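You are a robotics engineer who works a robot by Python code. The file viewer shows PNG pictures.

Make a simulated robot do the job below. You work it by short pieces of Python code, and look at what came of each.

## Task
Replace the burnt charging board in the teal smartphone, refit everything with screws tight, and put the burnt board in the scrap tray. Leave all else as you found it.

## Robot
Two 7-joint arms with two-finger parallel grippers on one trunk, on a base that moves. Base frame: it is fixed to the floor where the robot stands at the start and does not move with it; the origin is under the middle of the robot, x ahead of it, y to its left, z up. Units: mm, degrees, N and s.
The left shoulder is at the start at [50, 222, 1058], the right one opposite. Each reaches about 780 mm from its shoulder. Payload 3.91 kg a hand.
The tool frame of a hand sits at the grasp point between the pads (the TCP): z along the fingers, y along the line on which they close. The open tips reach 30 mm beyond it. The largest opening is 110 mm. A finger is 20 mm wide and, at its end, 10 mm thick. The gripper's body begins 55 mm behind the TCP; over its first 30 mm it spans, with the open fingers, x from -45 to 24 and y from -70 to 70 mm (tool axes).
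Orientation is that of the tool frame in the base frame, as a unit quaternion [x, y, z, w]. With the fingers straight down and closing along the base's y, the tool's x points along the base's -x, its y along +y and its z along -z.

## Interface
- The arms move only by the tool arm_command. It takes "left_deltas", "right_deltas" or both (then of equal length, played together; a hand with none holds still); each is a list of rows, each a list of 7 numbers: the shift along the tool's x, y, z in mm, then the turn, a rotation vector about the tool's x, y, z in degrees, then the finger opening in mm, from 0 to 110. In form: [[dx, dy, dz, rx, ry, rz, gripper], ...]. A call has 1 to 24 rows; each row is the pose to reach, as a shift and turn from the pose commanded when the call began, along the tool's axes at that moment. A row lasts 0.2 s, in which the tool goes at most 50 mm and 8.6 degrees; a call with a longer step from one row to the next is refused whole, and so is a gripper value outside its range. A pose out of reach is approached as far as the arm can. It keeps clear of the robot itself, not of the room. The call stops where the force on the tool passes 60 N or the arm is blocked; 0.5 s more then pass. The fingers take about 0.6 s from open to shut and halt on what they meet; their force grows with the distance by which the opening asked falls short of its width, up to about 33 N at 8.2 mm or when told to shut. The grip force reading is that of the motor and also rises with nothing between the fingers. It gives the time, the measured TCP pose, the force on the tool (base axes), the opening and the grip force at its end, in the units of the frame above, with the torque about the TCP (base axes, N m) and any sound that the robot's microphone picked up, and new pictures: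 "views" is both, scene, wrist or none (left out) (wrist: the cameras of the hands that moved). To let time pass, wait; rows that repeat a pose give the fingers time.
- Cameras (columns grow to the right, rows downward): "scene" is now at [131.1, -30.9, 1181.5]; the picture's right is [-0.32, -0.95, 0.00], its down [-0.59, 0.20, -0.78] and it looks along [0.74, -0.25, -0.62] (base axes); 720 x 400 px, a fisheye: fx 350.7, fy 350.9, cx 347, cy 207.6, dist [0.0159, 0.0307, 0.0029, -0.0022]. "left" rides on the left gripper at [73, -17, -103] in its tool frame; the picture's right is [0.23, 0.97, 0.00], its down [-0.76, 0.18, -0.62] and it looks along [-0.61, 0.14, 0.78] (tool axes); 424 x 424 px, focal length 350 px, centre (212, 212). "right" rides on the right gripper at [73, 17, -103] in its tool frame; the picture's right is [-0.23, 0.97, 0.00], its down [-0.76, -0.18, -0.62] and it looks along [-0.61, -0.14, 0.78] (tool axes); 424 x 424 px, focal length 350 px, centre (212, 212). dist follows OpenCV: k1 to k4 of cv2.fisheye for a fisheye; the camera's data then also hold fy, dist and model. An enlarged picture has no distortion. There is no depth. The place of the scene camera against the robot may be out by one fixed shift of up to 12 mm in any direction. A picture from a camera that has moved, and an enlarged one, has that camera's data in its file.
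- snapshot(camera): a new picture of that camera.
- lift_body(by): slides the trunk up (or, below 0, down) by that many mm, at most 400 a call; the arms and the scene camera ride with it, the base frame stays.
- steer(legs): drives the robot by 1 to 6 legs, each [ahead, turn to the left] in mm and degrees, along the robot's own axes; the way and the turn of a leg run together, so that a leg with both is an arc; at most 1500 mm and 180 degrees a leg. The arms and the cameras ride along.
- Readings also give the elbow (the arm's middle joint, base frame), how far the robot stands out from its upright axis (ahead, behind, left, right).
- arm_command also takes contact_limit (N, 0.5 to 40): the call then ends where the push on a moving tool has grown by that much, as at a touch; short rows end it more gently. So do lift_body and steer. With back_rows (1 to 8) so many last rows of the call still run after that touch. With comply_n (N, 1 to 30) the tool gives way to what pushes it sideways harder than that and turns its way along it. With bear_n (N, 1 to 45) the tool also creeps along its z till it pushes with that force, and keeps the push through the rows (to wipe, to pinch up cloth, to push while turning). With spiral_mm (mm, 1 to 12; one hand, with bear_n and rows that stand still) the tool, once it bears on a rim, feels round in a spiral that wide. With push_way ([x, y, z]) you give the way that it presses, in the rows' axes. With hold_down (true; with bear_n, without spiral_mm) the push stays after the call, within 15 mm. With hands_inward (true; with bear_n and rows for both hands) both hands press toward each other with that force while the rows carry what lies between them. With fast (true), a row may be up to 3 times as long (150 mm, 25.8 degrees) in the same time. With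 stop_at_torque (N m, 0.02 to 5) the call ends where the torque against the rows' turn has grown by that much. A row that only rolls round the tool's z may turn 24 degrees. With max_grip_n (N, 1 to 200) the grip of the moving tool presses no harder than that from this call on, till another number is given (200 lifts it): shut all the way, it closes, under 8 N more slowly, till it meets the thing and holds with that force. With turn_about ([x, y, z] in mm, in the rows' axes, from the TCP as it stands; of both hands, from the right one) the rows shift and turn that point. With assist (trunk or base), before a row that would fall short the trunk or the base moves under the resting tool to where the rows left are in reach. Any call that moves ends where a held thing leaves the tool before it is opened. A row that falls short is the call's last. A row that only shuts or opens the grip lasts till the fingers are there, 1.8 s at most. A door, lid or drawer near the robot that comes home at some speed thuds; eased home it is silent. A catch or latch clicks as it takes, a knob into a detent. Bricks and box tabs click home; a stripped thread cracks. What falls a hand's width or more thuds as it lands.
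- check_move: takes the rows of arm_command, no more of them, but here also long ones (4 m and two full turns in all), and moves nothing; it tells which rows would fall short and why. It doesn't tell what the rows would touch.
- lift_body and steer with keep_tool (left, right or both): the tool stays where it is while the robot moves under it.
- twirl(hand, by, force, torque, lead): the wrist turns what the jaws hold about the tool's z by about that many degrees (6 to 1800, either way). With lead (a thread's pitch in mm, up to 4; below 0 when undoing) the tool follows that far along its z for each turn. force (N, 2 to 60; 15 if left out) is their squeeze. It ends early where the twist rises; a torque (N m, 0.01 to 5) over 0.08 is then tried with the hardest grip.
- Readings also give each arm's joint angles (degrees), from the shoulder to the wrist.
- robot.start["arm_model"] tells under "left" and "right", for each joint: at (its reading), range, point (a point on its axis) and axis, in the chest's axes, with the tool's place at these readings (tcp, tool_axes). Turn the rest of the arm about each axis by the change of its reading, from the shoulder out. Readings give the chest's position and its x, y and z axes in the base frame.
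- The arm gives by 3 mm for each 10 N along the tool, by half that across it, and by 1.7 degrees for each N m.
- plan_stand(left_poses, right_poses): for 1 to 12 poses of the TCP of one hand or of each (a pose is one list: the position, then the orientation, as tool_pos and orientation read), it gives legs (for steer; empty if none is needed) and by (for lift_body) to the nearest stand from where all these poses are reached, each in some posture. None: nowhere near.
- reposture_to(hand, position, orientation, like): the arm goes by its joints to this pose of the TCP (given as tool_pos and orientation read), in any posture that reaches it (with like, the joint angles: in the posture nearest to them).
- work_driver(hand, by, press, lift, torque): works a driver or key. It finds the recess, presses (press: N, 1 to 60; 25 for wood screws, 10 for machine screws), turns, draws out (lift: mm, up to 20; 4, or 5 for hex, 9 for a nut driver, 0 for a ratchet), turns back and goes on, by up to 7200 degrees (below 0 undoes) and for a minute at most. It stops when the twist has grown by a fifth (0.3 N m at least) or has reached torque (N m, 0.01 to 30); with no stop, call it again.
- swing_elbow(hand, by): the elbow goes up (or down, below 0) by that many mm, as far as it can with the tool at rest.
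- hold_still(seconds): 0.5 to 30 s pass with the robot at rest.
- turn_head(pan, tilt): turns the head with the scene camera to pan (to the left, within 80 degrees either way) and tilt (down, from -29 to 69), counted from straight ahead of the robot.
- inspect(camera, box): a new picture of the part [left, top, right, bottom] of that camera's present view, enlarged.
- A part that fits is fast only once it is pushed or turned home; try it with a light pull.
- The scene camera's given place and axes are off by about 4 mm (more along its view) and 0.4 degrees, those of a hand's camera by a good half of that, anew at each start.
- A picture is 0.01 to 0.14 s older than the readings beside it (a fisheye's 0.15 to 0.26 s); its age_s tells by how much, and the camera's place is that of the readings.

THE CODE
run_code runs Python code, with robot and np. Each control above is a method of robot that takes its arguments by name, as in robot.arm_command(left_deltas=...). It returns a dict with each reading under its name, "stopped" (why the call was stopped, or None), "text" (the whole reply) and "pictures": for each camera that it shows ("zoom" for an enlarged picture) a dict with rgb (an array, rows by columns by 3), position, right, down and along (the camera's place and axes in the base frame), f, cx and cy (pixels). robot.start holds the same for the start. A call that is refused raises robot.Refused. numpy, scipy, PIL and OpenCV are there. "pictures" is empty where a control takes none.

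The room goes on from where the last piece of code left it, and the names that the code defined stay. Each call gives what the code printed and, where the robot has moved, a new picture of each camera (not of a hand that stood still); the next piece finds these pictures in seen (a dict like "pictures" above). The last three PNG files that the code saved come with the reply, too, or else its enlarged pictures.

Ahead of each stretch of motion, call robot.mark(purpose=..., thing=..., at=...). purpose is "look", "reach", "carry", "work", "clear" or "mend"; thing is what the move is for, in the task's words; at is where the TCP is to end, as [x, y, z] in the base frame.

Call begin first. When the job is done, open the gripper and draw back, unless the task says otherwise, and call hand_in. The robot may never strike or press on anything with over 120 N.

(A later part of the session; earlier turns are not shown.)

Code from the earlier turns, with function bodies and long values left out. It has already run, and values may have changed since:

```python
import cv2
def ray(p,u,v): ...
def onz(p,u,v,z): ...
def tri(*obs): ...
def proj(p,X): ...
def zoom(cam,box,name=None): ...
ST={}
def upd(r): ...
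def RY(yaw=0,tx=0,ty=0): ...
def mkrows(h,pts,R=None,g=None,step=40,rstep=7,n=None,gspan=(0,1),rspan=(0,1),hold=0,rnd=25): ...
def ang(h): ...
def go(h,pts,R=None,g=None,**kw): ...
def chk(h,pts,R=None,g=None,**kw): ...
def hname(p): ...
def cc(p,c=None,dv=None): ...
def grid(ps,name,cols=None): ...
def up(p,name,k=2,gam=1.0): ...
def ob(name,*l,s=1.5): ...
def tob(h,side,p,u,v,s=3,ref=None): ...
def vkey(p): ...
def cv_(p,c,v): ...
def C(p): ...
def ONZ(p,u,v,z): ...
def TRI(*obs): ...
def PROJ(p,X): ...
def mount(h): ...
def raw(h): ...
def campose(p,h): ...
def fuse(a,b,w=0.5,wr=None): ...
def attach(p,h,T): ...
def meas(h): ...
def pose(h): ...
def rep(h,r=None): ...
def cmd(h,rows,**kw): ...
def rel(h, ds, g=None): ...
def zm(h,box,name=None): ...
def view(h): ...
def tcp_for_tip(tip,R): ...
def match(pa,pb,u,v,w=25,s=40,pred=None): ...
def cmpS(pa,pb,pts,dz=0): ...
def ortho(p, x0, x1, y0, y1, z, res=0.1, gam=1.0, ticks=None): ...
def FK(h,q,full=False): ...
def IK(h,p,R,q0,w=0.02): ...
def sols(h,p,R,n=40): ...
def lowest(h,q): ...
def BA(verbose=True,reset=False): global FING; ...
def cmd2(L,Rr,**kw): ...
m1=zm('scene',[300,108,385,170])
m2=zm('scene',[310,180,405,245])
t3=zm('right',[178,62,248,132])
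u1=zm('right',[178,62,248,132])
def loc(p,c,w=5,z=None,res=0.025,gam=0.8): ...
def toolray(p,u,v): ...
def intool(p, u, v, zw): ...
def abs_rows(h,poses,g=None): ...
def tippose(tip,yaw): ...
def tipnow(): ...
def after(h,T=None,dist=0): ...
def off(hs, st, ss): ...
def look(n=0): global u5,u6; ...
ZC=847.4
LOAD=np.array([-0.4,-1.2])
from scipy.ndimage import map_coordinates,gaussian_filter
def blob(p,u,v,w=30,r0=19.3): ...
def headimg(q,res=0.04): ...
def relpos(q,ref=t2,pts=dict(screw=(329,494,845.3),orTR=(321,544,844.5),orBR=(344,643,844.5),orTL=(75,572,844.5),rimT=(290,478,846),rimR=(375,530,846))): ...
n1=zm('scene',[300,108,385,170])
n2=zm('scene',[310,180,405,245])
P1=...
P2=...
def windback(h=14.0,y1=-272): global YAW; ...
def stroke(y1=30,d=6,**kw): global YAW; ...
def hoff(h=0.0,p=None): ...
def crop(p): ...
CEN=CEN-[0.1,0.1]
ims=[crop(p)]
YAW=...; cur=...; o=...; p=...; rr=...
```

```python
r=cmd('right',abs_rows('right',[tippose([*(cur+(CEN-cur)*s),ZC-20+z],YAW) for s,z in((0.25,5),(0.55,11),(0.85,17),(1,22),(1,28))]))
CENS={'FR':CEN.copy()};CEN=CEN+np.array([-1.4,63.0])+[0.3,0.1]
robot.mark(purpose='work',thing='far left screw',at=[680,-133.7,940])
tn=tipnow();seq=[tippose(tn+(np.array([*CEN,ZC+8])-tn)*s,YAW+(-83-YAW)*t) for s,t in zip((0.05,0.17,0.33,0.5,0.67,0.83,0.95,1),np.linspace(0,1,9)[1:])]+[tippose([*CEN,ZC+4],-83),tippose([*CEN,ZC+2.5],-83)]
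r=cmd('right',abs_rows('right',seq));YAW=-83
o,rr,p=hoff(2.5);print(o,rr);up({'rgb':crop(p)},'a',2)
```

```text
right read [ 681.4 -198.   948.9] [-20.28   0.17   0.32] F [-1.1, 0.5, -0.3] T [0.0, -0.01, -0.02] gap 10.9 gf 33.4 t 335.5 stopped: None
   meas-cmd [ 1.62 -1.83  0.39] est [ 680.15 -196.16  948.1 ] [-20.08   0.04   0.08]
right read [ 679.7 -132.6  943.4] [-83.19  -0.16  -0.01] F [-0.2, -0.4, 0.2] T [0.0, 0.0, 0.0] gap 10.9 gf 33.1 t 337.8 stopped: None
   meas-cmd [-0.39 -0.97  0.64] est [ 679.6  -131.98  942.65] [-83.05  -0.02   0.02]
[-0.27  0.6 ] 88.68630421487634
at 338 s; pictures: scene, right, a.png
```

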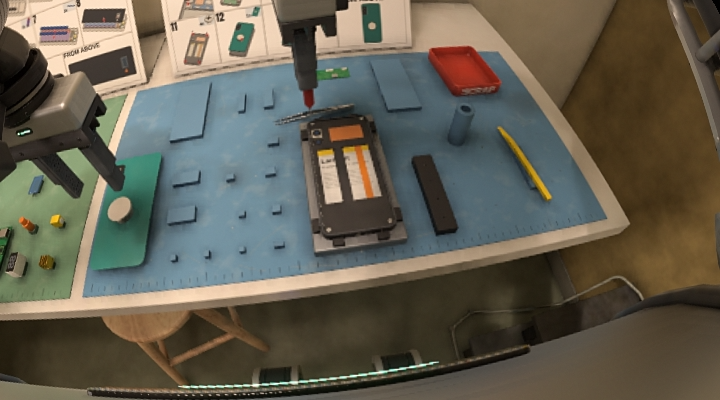

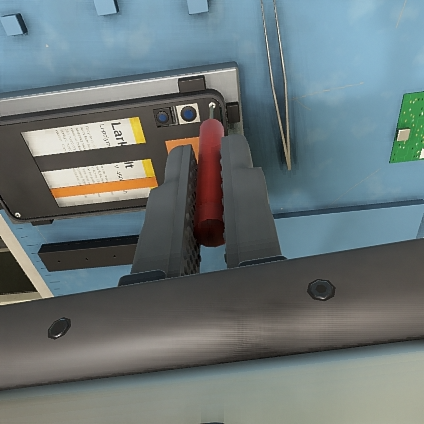

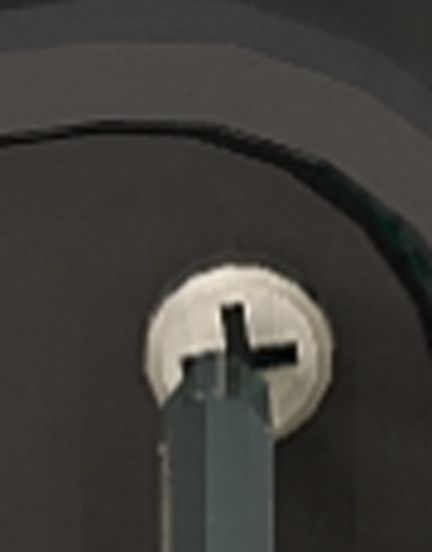

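```python
CEN=tipnow()[:2]-o*0.8
L=LOAD*5/6
r=cmd('right',abs_rows('right',[tippose([*CEN,ZC+1.2],YAW),tippose([*CEN,ZC],YAW),tippose([*(CEN+L*.3),ZC-1.5],YAW),tippose([*(CEN+L*.7),ZC-3.5],YAW),tippose([*(CEN+L),ZC-5],YAW),tippose([*(CEN+L),ZC-5],YAW),tippose([*(CEN+L),ZC-5],YAW)]))
o,rr,p=hoff();print(o,rr);ims=[crop(p)]
cur=CEN+L-o*0.8
r=cmd('right',abs_rows('right',[tippose([*cur,ZC-5],YAW-a_) for a_ in (5,12,20,30,40,50)]),stop_at_torque=0.1)
YAW=ang('right')[0];o,rr,p=hoff();print(o,rr,YAW);ims.append(crop(p))
if not r['stopped']:
    cur=cur-o*0.8
    r=cmd('right',abs_rows('right',[tippose([*cur,ZC-5],YAW+a_) for a_ in (5,15,30,50,70,90,110,125)]));YAW+=125
    o,rr,p=hoff();print(o,rr,YAW);ims.append(crop(p))
grid(ims,'a')
```

```text
right read [ 679.3 -134.   939.3] [-82.94   0.33  -0.14] F [0.1, 1.0, 10.2] T [0.05, 0.02, 0.02] gap 10.9 gf 32.8 t 339.3 stopped: None
   > left_mean force: [-0.14, 0.75, -0.15]
   > right_mean force: [0.0, 0.31, 10.51]
   meas-cmd [-0.56 -0.05  4.6 ] cmd [ 679.46 -133.49  935.  ]
[-0.2 -0.4] 89.87694516948
right read [ 681.2 -132.9  941.4] [-132.97    0.24   -0.27] F [0.4, 0.9, 9.4] T [0.04, -0.02, 0.04] gap 10.9 gf 33.1 t 340.9 stopped: None
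   meas-cmd [ 0.16 -0.01  5.61] cmd [ 680.66 -133.51  935.  ]
[0.61 0.25] 86.38541051881602 -133.0
right read [ 676.2 -133.8  939.6] [-8.26  0.2  -0.36] F [-0.1, -0.2, 9.6] T [-0.01, -0.02, -0.04] gap 10.9 gf 33.4 t 342.9 stopped: None
   meas-cmd [-1.33  0.47  4.92] cmd [ 677.99 -134.48  935.  ]
[-0.15 -0.11] 88.76582161464096 -8.0
at 343 s; pictures: scene, right, a.png
```

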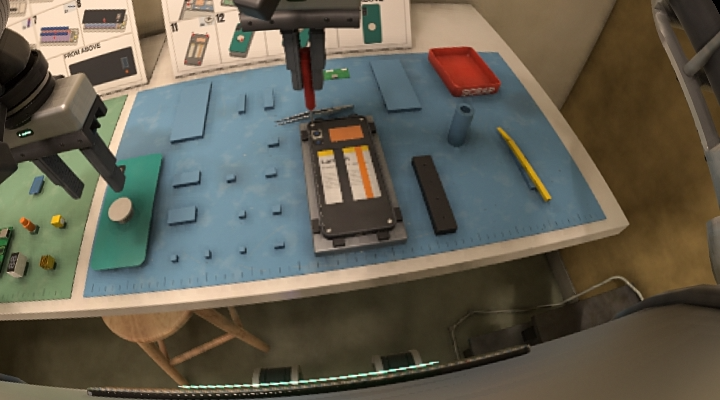

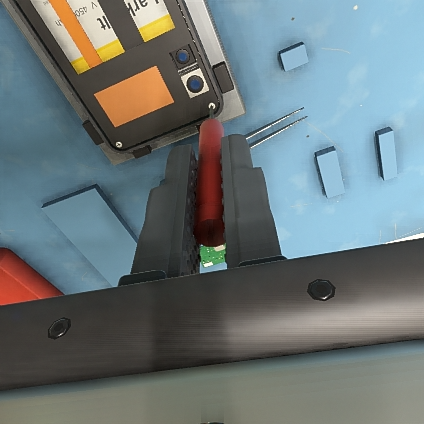

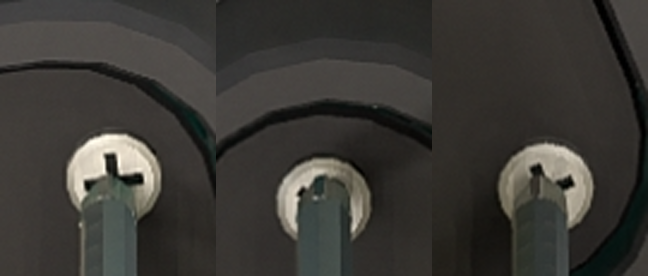

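```python
n1=zm('scene',[300,108,385,170]);n2=zm('scene',[310,180,405,245])
for k,v in {**relpos(n1,m1,P1),**relpos(n2,m2,P2)}.items(): print(k,v)
v1=zm('right',[85,110,155,180]);up(v1,'a',2)
z_=zm('scene',[215,110,260,140],'b')
```

```text
FL [-0.17  0.2   0.9 ]
FR [0.52 0.18 0.98]
orTL [0.04 0.34 0.99]
orTR [0.39 0.3  1.  ]
orBL [0.05 0.17 0.99]
orBR [0.38 0.17 0.99]
winTL [-0.09  0.01  0.99]
winTR [0.47 0.01 0.99]
cam [0.18 0.03 0.92]
camwin [0.01 0.36 0.97]
rimFL [ 0.29 -0.01  0.98]
rimFR [0.88 0.47 0.97]
padL [0.19 0.11 0.99]
padR [0.27 0.07 0.97]
NL [ 0.1  -0.69  1.  ]
NR [ 0.5  -0.73  0.99]
winBL [-0.12 -0.56  1.  ]
winBR [ 0.39 -0.56  0.99]
rimNL [ 0.16 -0.66  0.98]
rimNR [ 0.42 -0.69  0.97]
usb [ 0.29 -0.82  0.98]
padN [0.07 0.06 1.  ]
at 343 s; pictures: a.png, b.png
```

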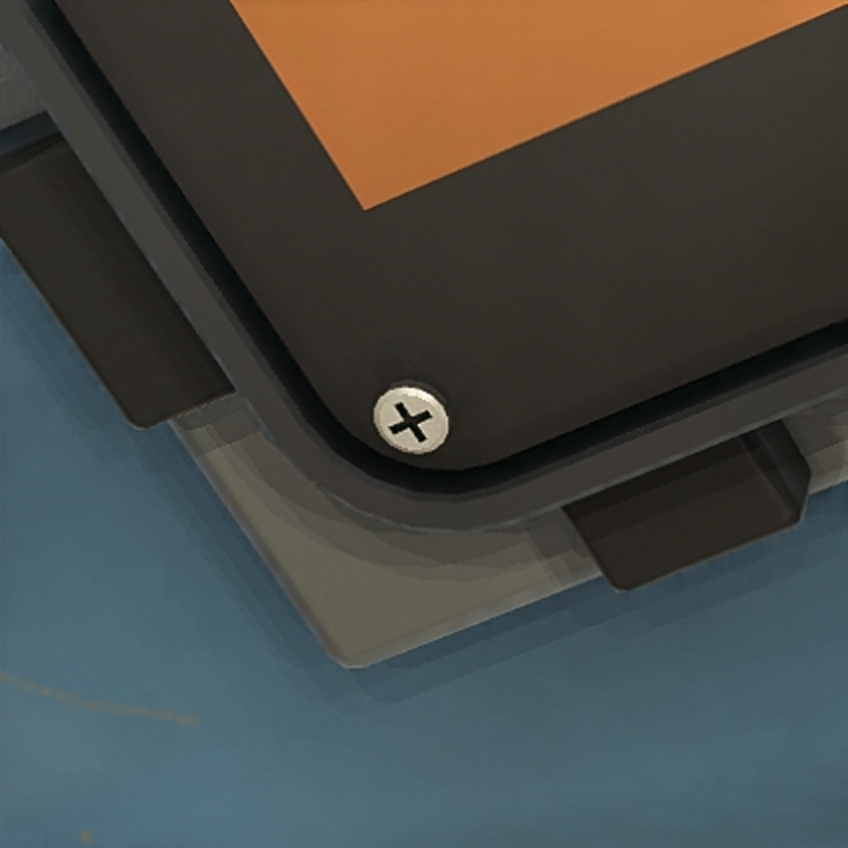

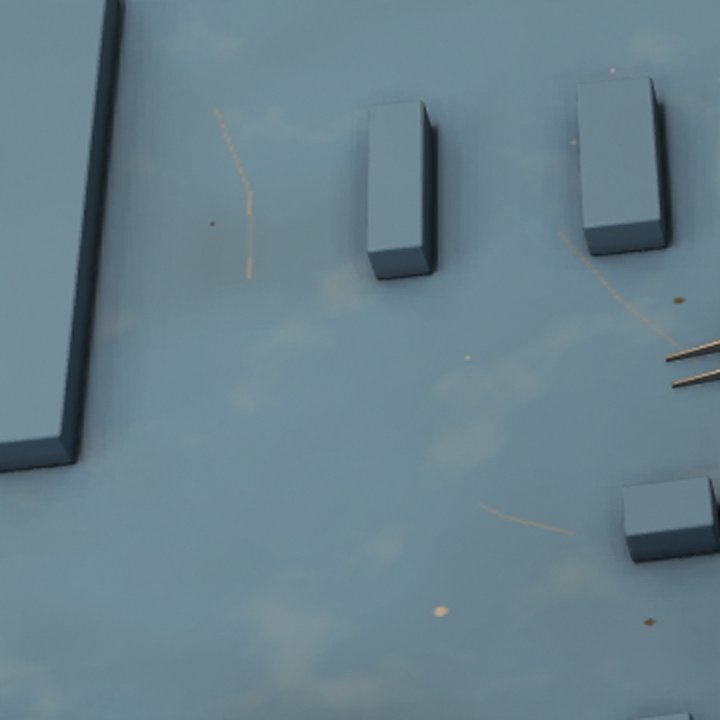

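```python
CENS['FL']=cur-LOAD*5/6
tn=tipnow();tg=np.array([CENS['FR'][0],CENS['FR'][1]+4.0,ZC+1.5])
robot.mark(purpose='mend',thing='far right screw',at=[681,-193,939])
seq=[tippose([*CENS['FL'],ZC-1],YAW),tippose([*CENS['FL'],ZC+5],YAW)]+[tippose(np.array([*CENS['FL'],ZC+7])*(1-s)+np.array([tg[0],tg[1],ZC+7])*s,YAW+8*s) for s in (0.1,0.35,0.65,0.9,1)]+[tippose(tg+[0,0,z],0) for z in (2.5,0,-1.2,-2.2,-3,-3,-3)]
r=cmd('right',abs_rows('right',seq));YAW=0
SB=(285,345);look(0)
```

```text
right read [ 679.9 -192.6  939.2] [-0.11  0.11  0.11] F [0.1, -0.2, 0.0] T [-0.02, 0.02, 0.01] gap 10.9 gf 33.2 t 345.7 stopped: None
   > left_mean force: [-0.05, 0.18, 0.17]
   > right_mean force: [-0.04, -0.16, -0.52]
   meas-cmd [-0.1  -0.93  0.39] est [ 679.63 -192.35  938.59] [-0.03  0.02  0.03]
at 346 s; pictures: scene, right, a0.png
```

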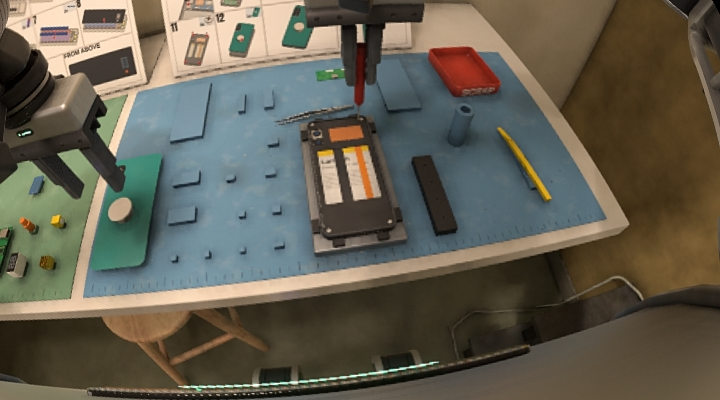

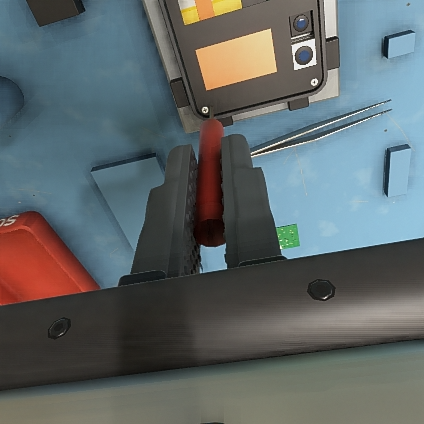

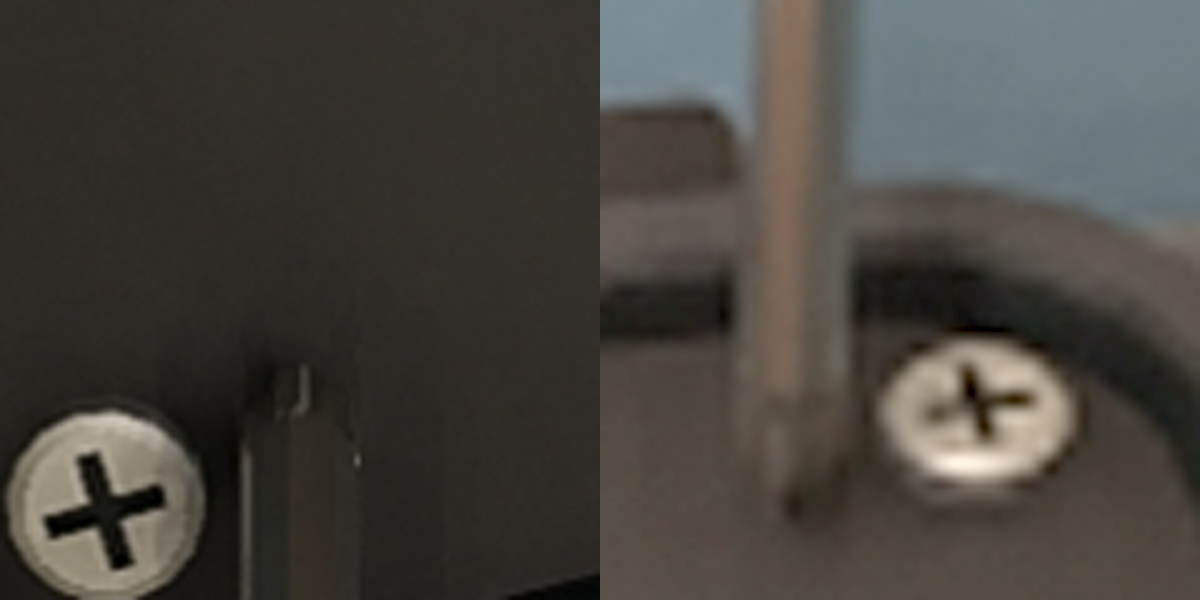

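```python
def scr_state():
    n1=zm('scene',[300,108,385,170]);n2=zm('scene',[310,180,405,245])
    d={**relpos(n1,m1,{k:P1[k] for k in('FL','FR','orTR','orTL')}),**relpos(n2,m2,{k:P2[k] for k in('NL','NR')})}
    print({k:np.round(v,2).tolist() for k,v in d.items()})
scr_state()
r=cmd('right',rel('right',[[0.5,-0.3,-0.1],[1.0,-1.0,-0.2],[1.1,-1.8,-0.2],[1.1,-2.6,-0.2],[1.1,-3.3,-0.2],[1.1,-3.6,-0.2],[1.1,-3.6,-0.2],[1.1,-3.6,-0.2]]))
scr_state();look(0)
```

```text
{'FL': [0.18, 0.31, 0.97], 'FR': [0.48, 0.3, 0.96], 'orTR': [0.37, 0.46, 1.0], 'orTL': [0.07, 0.46, 0.99], 'NL': [0.13, -0.57, 0.99], 'NR': [0.49, -0.57, 0.99]}
right read [ 680.7 -195.   938.8] [-0.    0.34 -0.11] F [-0.5, 1.2, 2.5] T [0.09, -0.02, 0.04] gap 10.9 gf 33.2 t 347.4 stopped: None
   > left_mean force: [-0.13, -0.17, -0.08]
   > right_mean force: [0.25, 1.34, 2.26]
   meas-cmd [-0.11  1.05  0.21] cmd [ 680.73 -195.95  938.39]
{'FL': [0.29, -0.04, 0.99], 'FR': [0.35, -0.17, 0.96], 'orTR': [0.35, 0.09, 1.0], 'orTL': [0.15, 0.08, 0.99], 'NL': [0.23, -0.59, 0.99], 'NR': [0.42, -0.6, 0.99]}
at 347 s; pictures: scene, a0.png
```

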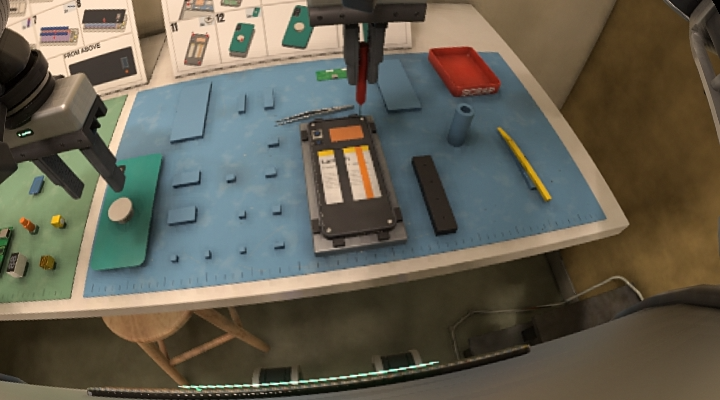

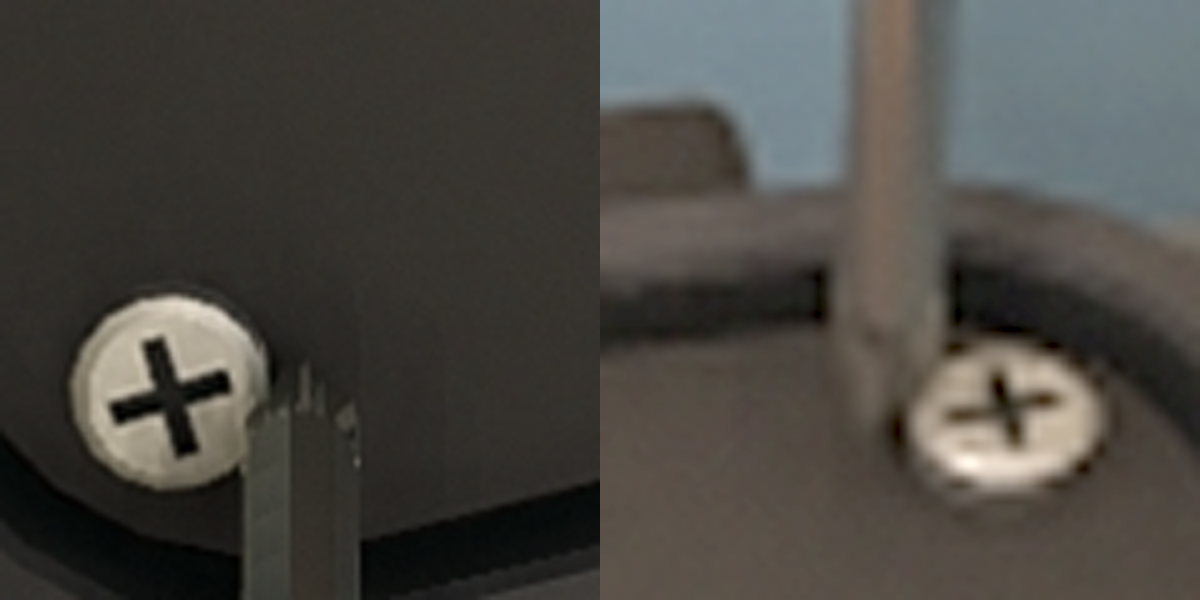

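```python
r=cmd('right',rel('right',[[0,-0.7,0],[0,-1.4,0],[0,-1.4,0],[0,-1.4,0]]));scr_state();look(0)
r=cmd('right',rel('right',[[0,1.5,0.3],[0,3,1],[0,3.5,4],[0,3.5,8]]));scr_state();look(1)
```

```text
right read [ 681.2 -196.7  939.8] [0.   0.57 0.  ] F [0.2, 2.5, 2.8] T [0.24, -0.08, 0.01] gap 10.9 gf 33.0 t 348.3 stopped: None
   > left_mean force: [-0.43, 0.11, 0.17]
   > right_mean force: [-0.03, 2.65, 2.28]
   meas-cmd [0.79 0.36 0.85] cmd [ 680.73 -197.35  938.39]
{'FL': [0.52, -0.54, 0.97], 'FR': [0.34, -0.92, 0.96], 'orTR': [0.37, -0.6, 1.0], 'orTL': [0.3, -0.58, 1.0], 'NL': [0.44, -0.64, 0.99], 'NR': [0.45, -0.66, 0.99]}
right read [ 680.5 -194.   947.5] [-0.23  0.    0.11] F [0.3, -1.0, 0.0] T [0.02, -0.02, 0.0] gap 10.9 gf 32.3 t 349.5 stopped: None
   meas-cmd [ 0.13 -0.03  0.89] cmd [ 680.73 -193.85  946.39]
{'FL': [-0.27, -0.3, 0.98], 'FR': [-0.25, -0.22, 0.98], 'orTR': [-0.36, -0.27, 1.0], 'orTL': [-0.44, -0.32, 0.99], 'NL': [-0.06, -0.43, 0.99], 'NR': [-0.03, -0.33, 0.99]}
at 350 s; pictures: scene, right, a0.png, a1.png
```

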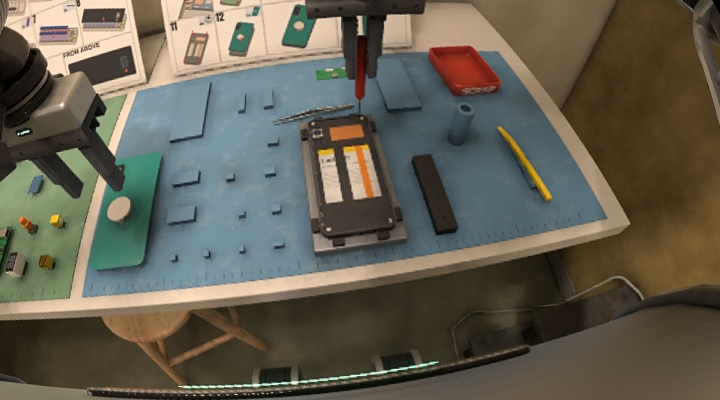

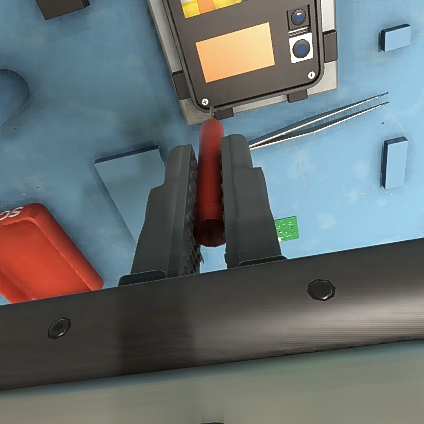

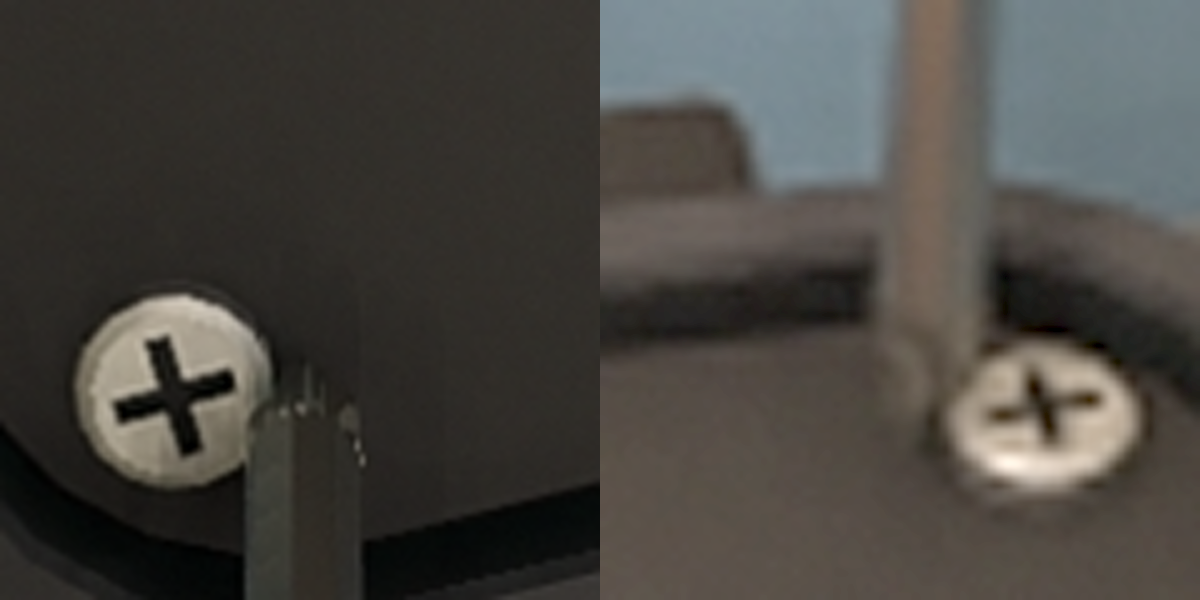

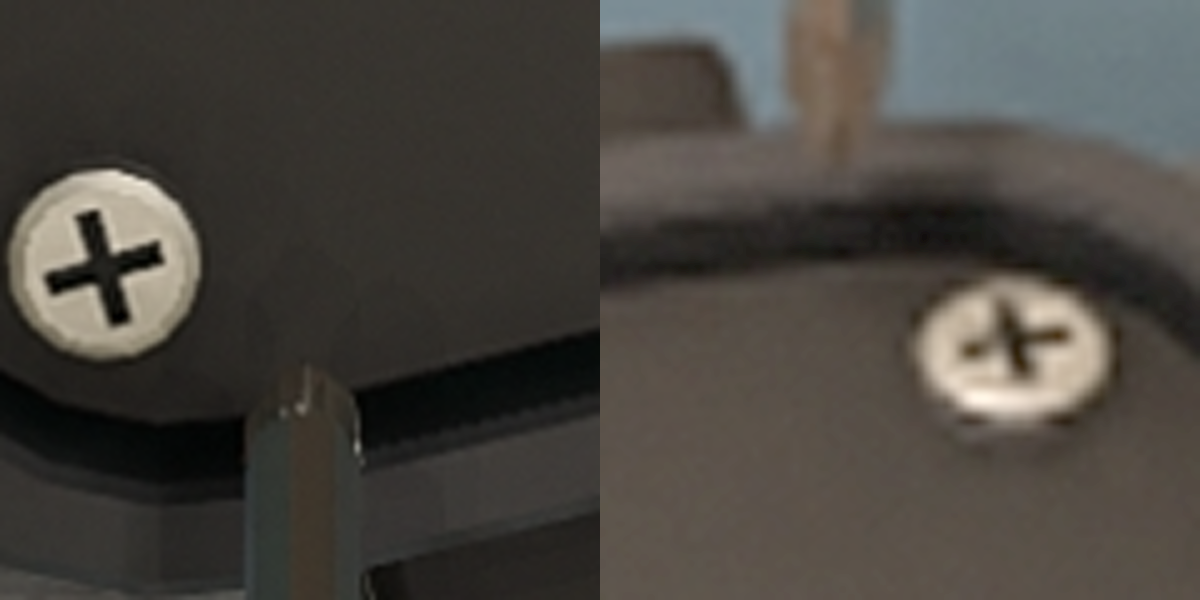

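```python
CEN=CENS['FR']+[0.2,-0.5]
r=windback(8,-200);o,rr,p=hoff(8);print(o,rr);ims=[crop(p)]
CEN=tipnow()[:2]-o*0.8
r=cmd('right',abs_rows('right',[tippose([*CEN,ZC+z],YAW) for z in (4,1.5,0.5,0,-0.3,-0.3,-0.3)]));o,rr,p=hoff();print(o,rr);ims.append(crop(p))
CEN=CEN-o*0.7
r=cmd('right',abs_rows('right',[tippose([*CEN,ZC-0.3],YAW+a_) for a_ in (0,5,15,30,45,60,75,90,105,120,130,130,130)]),bear_n=1.5);YAW+=130
o,rr,p=hoff();print(o,rr);ims.append(crop(p));grid(ims,'a')
```

```text
right read [ 683.2 -195.9  948.9] [159.85   0.02   0.11] F [-1.2, -0.5, -1.1] T [-0.01, 0.0, 0.05] gap 10.9 gf 32.5 t 352.0 stopped: None
   meas-cmd [0.89 0.99 0.06] cmd [ 682.37 -197.08  948.  ]
[0.33 1.1 ] 80.75520781920146
right read [ 682.5 -196.1  939.9] [160.08  -0.23   0.04] F [0.7, 0.4, 1.0] T [-0.02, -0.02, 0.01] gap 10.9 gf 33.4 t 353.4 stopped: None
   > left_mean force: [-0.01, -0.08, -0.07]
   > right_mean force: [-0.04, -0.67, 1.06]
   meas-cmd [0.53 1.78 0.64] cmd [ 682.11 -197.96  939.7 ]
[-0.23  0.54] 76.75198431799062
right read [ 680.4 -195.6  941.2] [-70.21  -0.04  -0.25] F [-0.1, -0.1, 1.8] T [0.0, 0.0, 0.04] gap 10.9 gf 33.4 t 356.2 stopped: None
   > left_mean force: [0.11, -0.77, 0.05]
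   > right_mean force: [0.08, -0.06, 1.34]
   est [ 679.76 -196.1   940.53]
[-0.29  0.15] 89.73906499733462
at 356 s; pictures: scene, right, a.png
```

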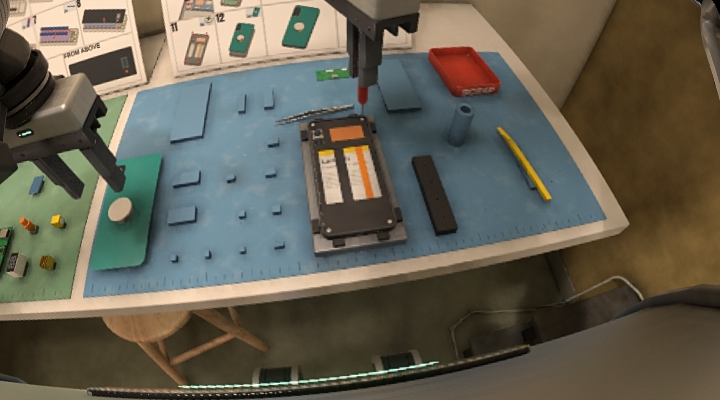

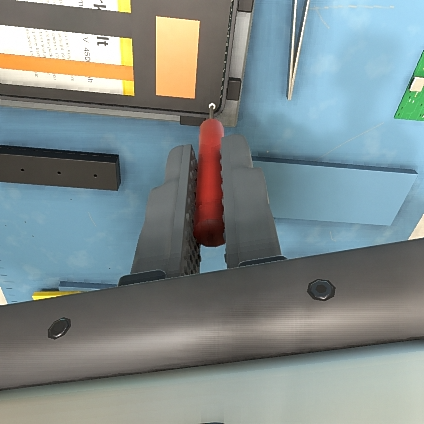

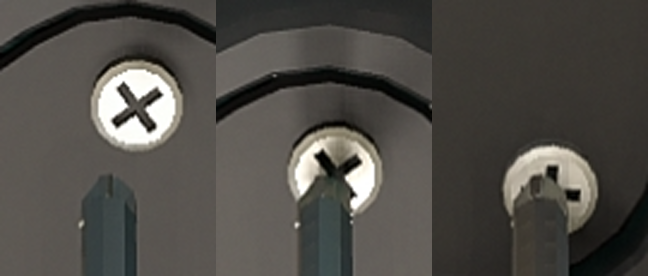

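```python
def windback(h=14.0,y1=-272):
    global YAW
    z0=tipnow()[2];s=np.sign(y1-YAW)
    seq=[tippose([*(CEN+LOAD*0.4),ZC-2.5],YAW)] if z0<ZC-3 else []
    seq+=[tippose([*CEN,ZC+3],YAW),tippose([*CEN,ZC+h*0.55],YAW),tippose([*CEN,ZC+h-2],YAW)] if z0<ZC+2 else []
    seq+=[tippose([*CEN,ZC+h],YAW+s*6)]
    n=int(np.ceil((abs(y1-YAW)-6)/23.3))
    seq+=[tippose([*CEN,ZC+h],y) for y in np.linspace(YAW+s*6,y1,n+1)[1:]]
    r=cmd('right',abs_rows('right',seq));YAW=y1;return r
def stroke(y1=30,d=6,**kw):
    global YAW
    s=np.sign(y1-YAW);L=LOAD*d/6;h=tipnow()[2]-ZC
    seq=[tippose([*CEN,ZC+z],YAW) for z in (17,9,3,0.7) if z<h-1]+[tippose([*(CEN+L*0.2),ZC-d*0.3],YAW),tippose([*(CEN+L*0.7),ZC-d*0.7],YAW),tippose([*(CEN+L),ZC-d],YAW+s*6)]
    n=int(np.ceil((abs(y1-YAW)-6)/23))
    seq+=[tippose([*(CEN+L),ZC-d],y) for y in np.linspace(YAW+s*6,y1,n+1)[1:]]
    r=cmd('right',abs_rows('right',seq),**kw);YAW=y1;return r
def crop(p): return cv2.resize(p['rgb'][150:305,158:248],None,fx=2,fy=2,interpolation=cv2.INTER_CUBIC)
CEN=CENS['FR']+[0.1,-0.3];ims=[]
for k in range(3):
    r=windback(25,-285);o,rr,p=hoff(25);print('hover off',o,rr,ST['right_joint angles']);ims.append(crop(p))
    if np.linalg.norm(o)>2 or rr<30 or 'heard' in r: break
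    r=stroke(46,6);o,rr,p=hoff();print('off',o,rr,ST['right_joint angles']);ims.append(crop(p))
    if np.linalg.norm(o)>1.6 or rr<30 or 'heard' in r: break
    CEN=CEN-o*0.4
grid(ims,'a')
```

```text
right read [ 680.2 -197.9  964.4] [75.3   0.09  0.07] F [0.2, -0.4, -0.4] T [0.04, 0.01, 0.02] gap 10.9 gf 33.0 t 359.3 stopped: None
   meas-cmd [-0.71  0.23 -1.34] est [ 680.36 -197.58  964.32] [75.15  0.03  0.03]
hover off [-1.17  0.79] 69.73381340832913 [132.5, 17.5, -126.5, 96.2, -49.4, 69.9, 161.7]
right read [ 679.7 -198.9  939.2] [45.9   0.65 -0.35] F [0.7, 0.6, 12.0] T [0.09, -0.04, -0.04] gap 10.9 gf 33.3 t 364.1 stopped: None
   meas-cmd [ 0.27 -0.39  5.5 ] est [ 679.75 -198.58  934.  ] [46.  0.  0.]
off [0.34 0.8 ] 88.70864890332717 [103.5, 27.2, -93.1, 98.1, -77.7, 90.7, -155.8]
right read [ 681.3 -198.   965.3] [74.98 -0.05  0.25] F [-0.4, 0.2, -0.7] T [-0.02, 0.02, 0.02] gap 10.9 gf 32.9 t 368.4 stopped: None
   meas-cmd [ 1.68 -0.01  0.66] est [ 681.2  -198.02  965.24] [75.   -0.01  0.07]
hover off [0.88 0.89] 69.2556249093444 [136.6, 14.0, -132.5, 95.5, -42.9, 66.5, 157.5]
right read [ 679.3 -197.7  939.1] [45.9   0.57  0.12] F [-0.3, 0.4, 11.9] T [0.01, 0.03, -0.05] gap 10.9 gf 32.9 t 373.1 stopped: None
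   meas-cmd [0.83 0.9  5.34] est [ 679.61 -198.9   934.  ] [46.  0.  0.]
off [0.27 0.31] 86.83184003265256 [104.6, 26.9, -94.6, 97.6, -76.6, 89.9, -156.4]
right read [ 681.1 -197.8  964.3] [75.3  -0.09 -0.07] F [0.2, -0.1, 0.2] T [0.03, 0.0, -0.02] gap 10.9 gf 32.9 t 377.4 stopped: None
   meas-cmd [ 0.52  0.38 -0.25] est [ 680.63 -198.02  964.92] [75.07 -0.01 -0.03]
hover off [-0.22 -0.19] 71.43410156274953 [136.8, 14.2, -132.5, 96.1, -43.2, 66.2, 157.7]
right read [ 678.8 -198.7  939.5] [45.9   0.24 -0.27] F [-0.6, 0.0, 13.3] T [0.0, 0.02, -0.02] gap 10.9 gf 33.3 t 382.1 stopped: None
   meas-cmd [-0.74  0.79  5.42] est [ 679.51 -199.02  934.  ] [46.  0.  0.]
off [-1.03  0.07] 85.47439458345167 [105.3, 26.9, -95.2, 98.0, -76.3, 89.6, -156.0]
at 382 s; pictures: scene, right, a.png
```

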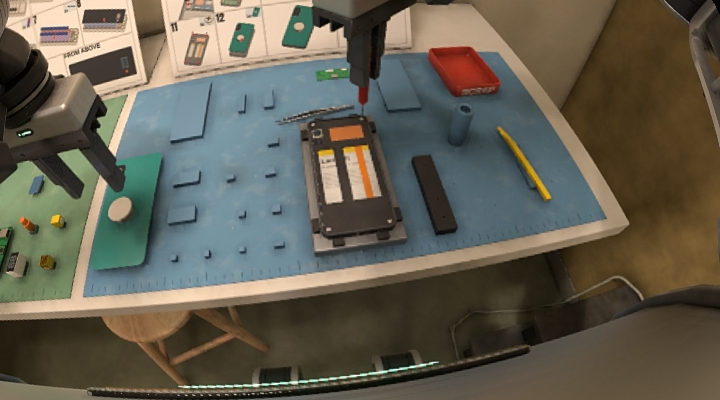

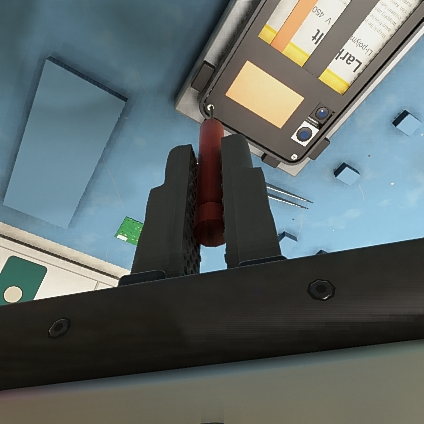

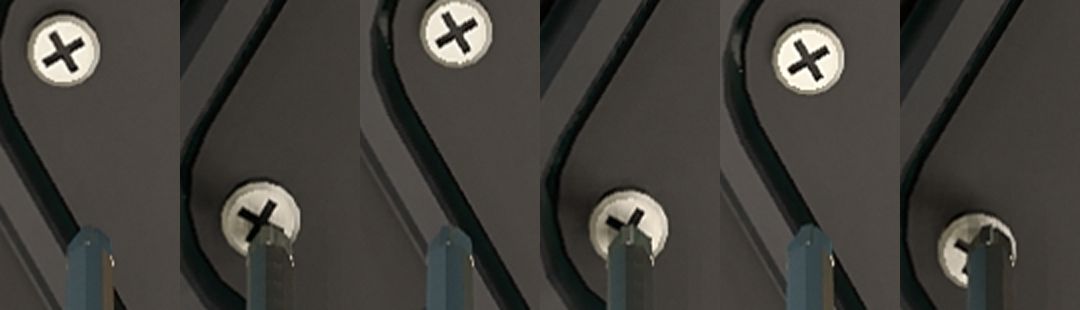

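```python
def turn(y1,d=6,**kw):
    global YAW
    s=np.sign(y1-YAW);L=LOAD*d/6;n=int(np.ceil((abs(y1-YAW)-6)/22))
    r=cmd('right',abs_rows('right',[tippose([*(CEN+L),ZC-d],y) for y in np.linspace(YAW+s*6,y1,n+1)]),**kw)
    YAW=y1 if not r['stopped'] else None;return r
CEN=CEN+[0.3,0];ims=[]
r=turn(-280,stop_at_torque=0.12);o,rr,p=hoff();print('off',o,rr);ims.append(crop(p))
for k in range(2):
    if r['stopped'] or np.linalg.norm(o)>1.6 or rr<30 or 'heard' in r: break
    CEN=CEN-o*0.4
    r=windback(14,40);o,rr,p=hoff(14);print('hover off',o,rr);ims.append(crop(p))
    if np.linalg.norm(o)>2 or rr<30 or 'heard' in r: break
    r=stroke(-280,6,stop_at_torque=0.12);o,rr,p=hoff();print('off',o,rr);ims.append(crop(p))
grid(ims,'a')
```

```text
right read [ 681.7 -197.6  939.9] [80.02 -0.03 -0.32] F [-0.7, 0.3, 11.2] T [0.03, -0.03, 0.02] gap 10.9 gf 33.1 t 386.9 stopped: None
   meas-cmd [0.72 1.4  5.87] cmd [ 680.9  -199.39  934.  ]
off [ 1.33 -0.28] 88.09613117980211
right read [ 680.6 -197.9  953.2] [40.13  0.14  0.29] F [-0.6, 0.3, -0.2] T [0.0, -0.01, 0.02] gap 10.9 gf 33.1 t 391.2 stopped: None
   meas-cmd [ 0.36 -0.61 -0.63] est [ 680.09 -197.81  953.83] [40.05  0.02  0.08]
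hover off [-0.14 -0.57] 87.97736780864479
right read [ 680.8 -198.7  939.8] [79.86  0.    0.  ] F [-0.6, -1.3, 12.0] T [-0.11, 0.04, 0.05] gap 10.9 gf 33.4 t 395.6 stopped: None
   meas-cmd [0.88 0.11 5.36] est [ 680.36 -199.28  934.  ] [80.  0.  0.]
off [0.75 0.02] 86.28257194282298
right read [ 680.3 -199.   953. ] [39.88  0.11  0.04] F [0.0, -0.6, 0.2] T [0.0, 0.05, -0.02] gap 10.9 gf 33.6 t 399.8 stopped: None
   meas-cmd [ 0.43 -0.72 -1.12] est [ 679.8  -197.83  953.71] [39.98  0.03  0.01]
hover off [-0.9  -0.07] 87.74450447552415
right read [ 679.8 -197.6  940.3] [80.02  0.15 -0.18] F [-0.1, 0.7, 12.2] T [0.0, 0.05, 0.04] gap 10.9 gf 33.1 t 405.0 stopped: None
   meas-cmd [-0.17  1.73  6.08] est [ 680.06 -199.29  934.  ] [80.  0.  0.]
off [-0.21  0.6 ] 85.76536677432483
at 405 s; pictures: scene, right, a.png
```

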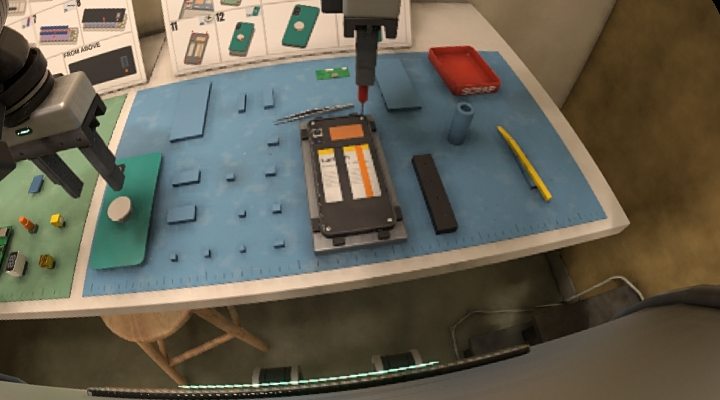

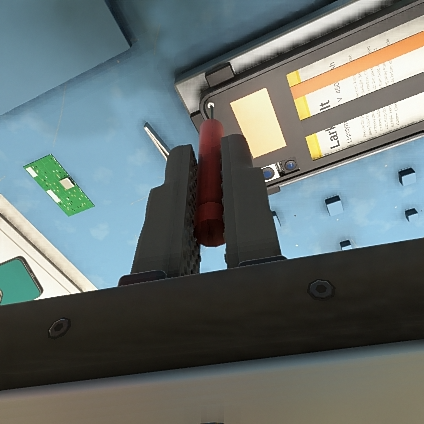

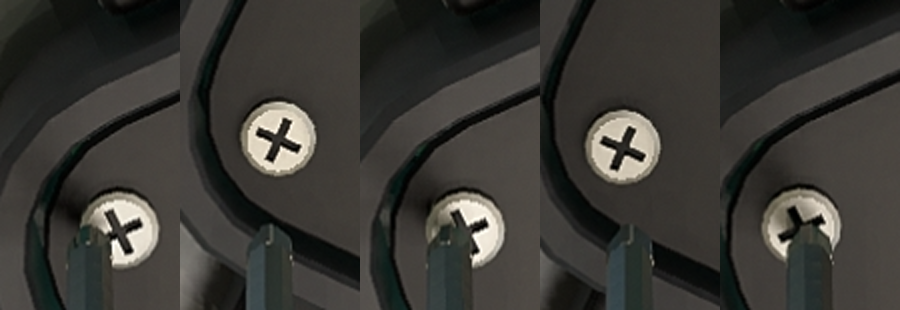

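```python
def crossang(p,h=0.0,show=False):
    u,v,rr=blob(p,203,266-3.2*h,30);q=cc(p);z=p['tcp'][2]-94.5-h;c=onz(q,u,v,z)
    g=cv2.cvtColor(p['rgb'],cv2.COLOR_RGB2GRAY).astype(float);best=[]
    def samp(P):
        D=P-q['position'];w=D@q['along'];U=q['cx']+q['f']*(D@q['right'])/w;V=q['cy']+q['f']*(D@q['down'])/w
        return map_coordinates(g,[V,U],order=1),~((abs(U-203.6)<np.clip(4+(V-262)*0.9,0,13.5))&(V>261))
    for dx in(-.1,0,.1):
      for dy in(-.1,0,.1):
        for a_ in np.arange(-45,45,0.5):
            th=np.radians(a_+np.arange(4)*90)[:,None,None];rad=np.linspace(0.4,1.05,6)[None,:,None];lat=np.array([-.15,0,.15])[None,None,:]
            P=np.stack([c[0]+dx+rad*np.cos(th)-lat*np.sin(th),c[1]+dy+rad*np.sin(th)+lat*np.cos(th),np.full((4,6,3),z)],-1).reshape(-1,3)
            s,m=samp(P)
            if m.sum()>15: best.append((s[m].mean(),a_,int(m.sum())))
    best.sort();return np.mean([b[1] for b in best[:4]]),round(best[0][0]),best[0][2]
print(crossang(p),crossang(t3,24.6),crossang(u1,3))
```

```text
(np.float64(3.25), 21, 47) (np.float64(1.25), 47, 72) (np.float64(1.25), 58, 72)
at 405 s; pictures: none, as the robot has not moved
```

```python
cur=CEN+LOAD;o=np.array([-0.1,0.3]);ims=[]
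for d,y1 in((8,-250),(13,-215),(17,-180),(21,-145),(24,-110),(26,-75)):
    d0=ZC-tipnow()[2];new=cur-o*0.8+np.array([-0.11,-0.13])*(d-d0)
    r=cmd('right',abs_rows('right',[tippose([*(cur+(new-cur)*s),ZC-d0-(d-d0)*s],YAW+(y1-YAW)*t) for s,t in((0.3,0.1),(0.6,0.22),(0.85,0.36),(1,0.5),(1,0.75),(1,1))]));YAW=y1;cur=new
    o,rr,p=hoff();print('off',o,rr,'cross',crossang(p));ims.append(crop(p))
    if 'heard' in r or r['stopped'] or np.linalg.norm(o)>1.2 or rr<30 or ST['right_ft_force'][2]>46: break
grid(ims,'a')
```

```text
right read [ 681.4 -197.7  939.8] [109.95   0.38  -0.26] F [-1.3, -0.3, 16.2] T [0.04, 0.07, -0.05] gap 10.9 gf 32.8 t 406.5 stopped: None
   meas-cmd [0.75 1.3  7.82] cmd [ 680.59 -199.73  932.  ]
off [0.12 0.31] 77.88679674349602 cross (np.float64(1.25), 22, 37)
right read [ 681.  -197.9  939.7] [144.83   0.59  -0.79] F [0.4, 0.3, 22.6] T [0.0, -0.09, -0.06] gap 10.9 gf 32.7 t 408.1 stopped: None
   meas-cmd [ 0.75  1.79 12.72] cmd [ 680.57 -200.16  927.  ]
off [-0.03 -0.03] 72.03181244174463 cross (np.float64(2.625), 28, 21)
right read [ 680.6 -198.3  940.1] [179.42   0.45  -1.03] F [-0.7, -0.3, 33.4] T [-0.03, 0.05, -0.13] gap 10.9 gf 33.3 t 409.7 stopped: None
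   meas-cmd [ 0.38  1.75 16.7 ] cmd [ 680.38 -199.91  923.  ]
off [0.02 0.15] 84.27952504641844 cross (np.float64(6.75), 28, 24)
right read [ 681.6 -197.8  938.2] [-145.46    0.7    -1.1 ] F [-0.3, 0.3, 37.8] T [0.04, -0.02, -0.12] gap 10.9 gf 32.5 t 411.2 stopped: None
   meas-cmd [ 1.81  2.49 19.63] cmd [ 679.69 -199.8   919.  ]
off [ 0.29 -0.19] 89.70132988710039 cross (np.float64(4.875), 61, 16)
right read [ 678.1 -195.7  938. ] [-110.37    0.16   -1.43] F [1.0, -1.6, 42.0] T [-0.17, -0.08, -0.11] gap 11.0 gf 32.9 t 412.8 stopped: None
   meas-cmd [ 0.69  3.18 21.76] cmd [ 678.51 -199.57  916.  ]
off [-0.1   0.25] 87.77526618313571 cross (np.float64(-0.75), 56, 16)
right read [ 678.1 -196.7  938.2] [-75.63   0.64  -1.23] F [-0.5, -0.9, 44.7] T [-0.01, -0.05, -0.15] gap 11.0 gf 32.7 t 414.4 stopped: None
   meas-cmd [ 1.14  3.2  24.3 ] cmd [ 677.59 -200.    914.  ]
off [-0.5   0.39] 89.87876199058171 cross (np.float64(5.875), 62, 16)
at 414 s; pictures: scene, right, a.png
```

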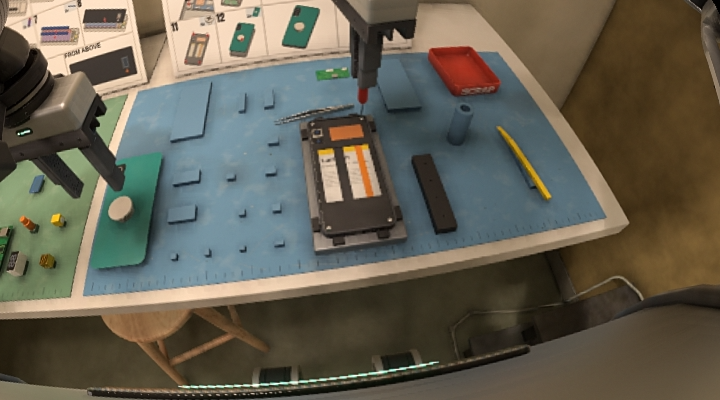

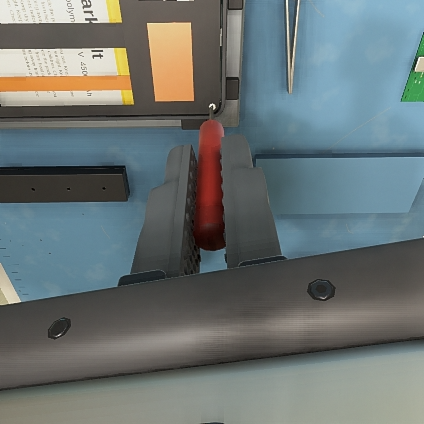

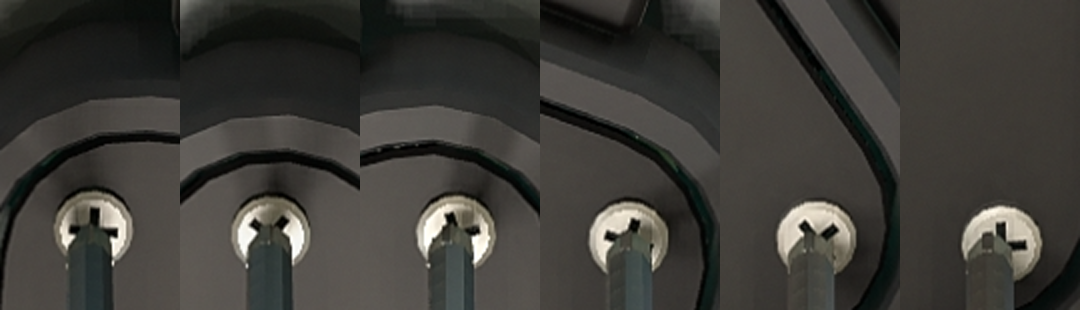

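```python
r=cmd('right',abs_rows('right',[tippose([*(cur+(CEN-cur)*s),ZC-26+z],YAW) for s,z in((0.2,5),(0.45,11),(0.7,17),(0.9,23),(1,28),(1,33),(1,36))]))
o,rr,p=hoff(11);print(o,rr,crossang(p,11));SB=(295,320);look(0);scr_state()
w1=zm('scene',[0,0,300,300],'b')
```

```text
right read [ 680.6 -195.4  950.6] [-75.05   0.     0.  ] F [-0.7, 0.3, -1.3] T [0.04, -0.01, -0.01] gap 11.0 gf 33.1 t 416.2 stopped: None
   meas-cmd [ 0.59 -0.07  0.94] est [ 680.5  -195.57  950.24] [-75.     0.01  -0.  ]
[0.12 0.37] 90.0 (np.float64(4.75), 52, 72)
{'FL': [0.03, 0.08, 0.98], 'FR': [0.35, 0.1, 0.99], 'orTR': [0.23, 0.05, 0.99], 'orTL': [-0.06, 0.03, 0.99], 'NL': [0.12, -0.72, 0.99], 'NR': [0.43, -0.68, 0.99]}
at 416 s; pictures: scene, right, a0.png, b.png
```

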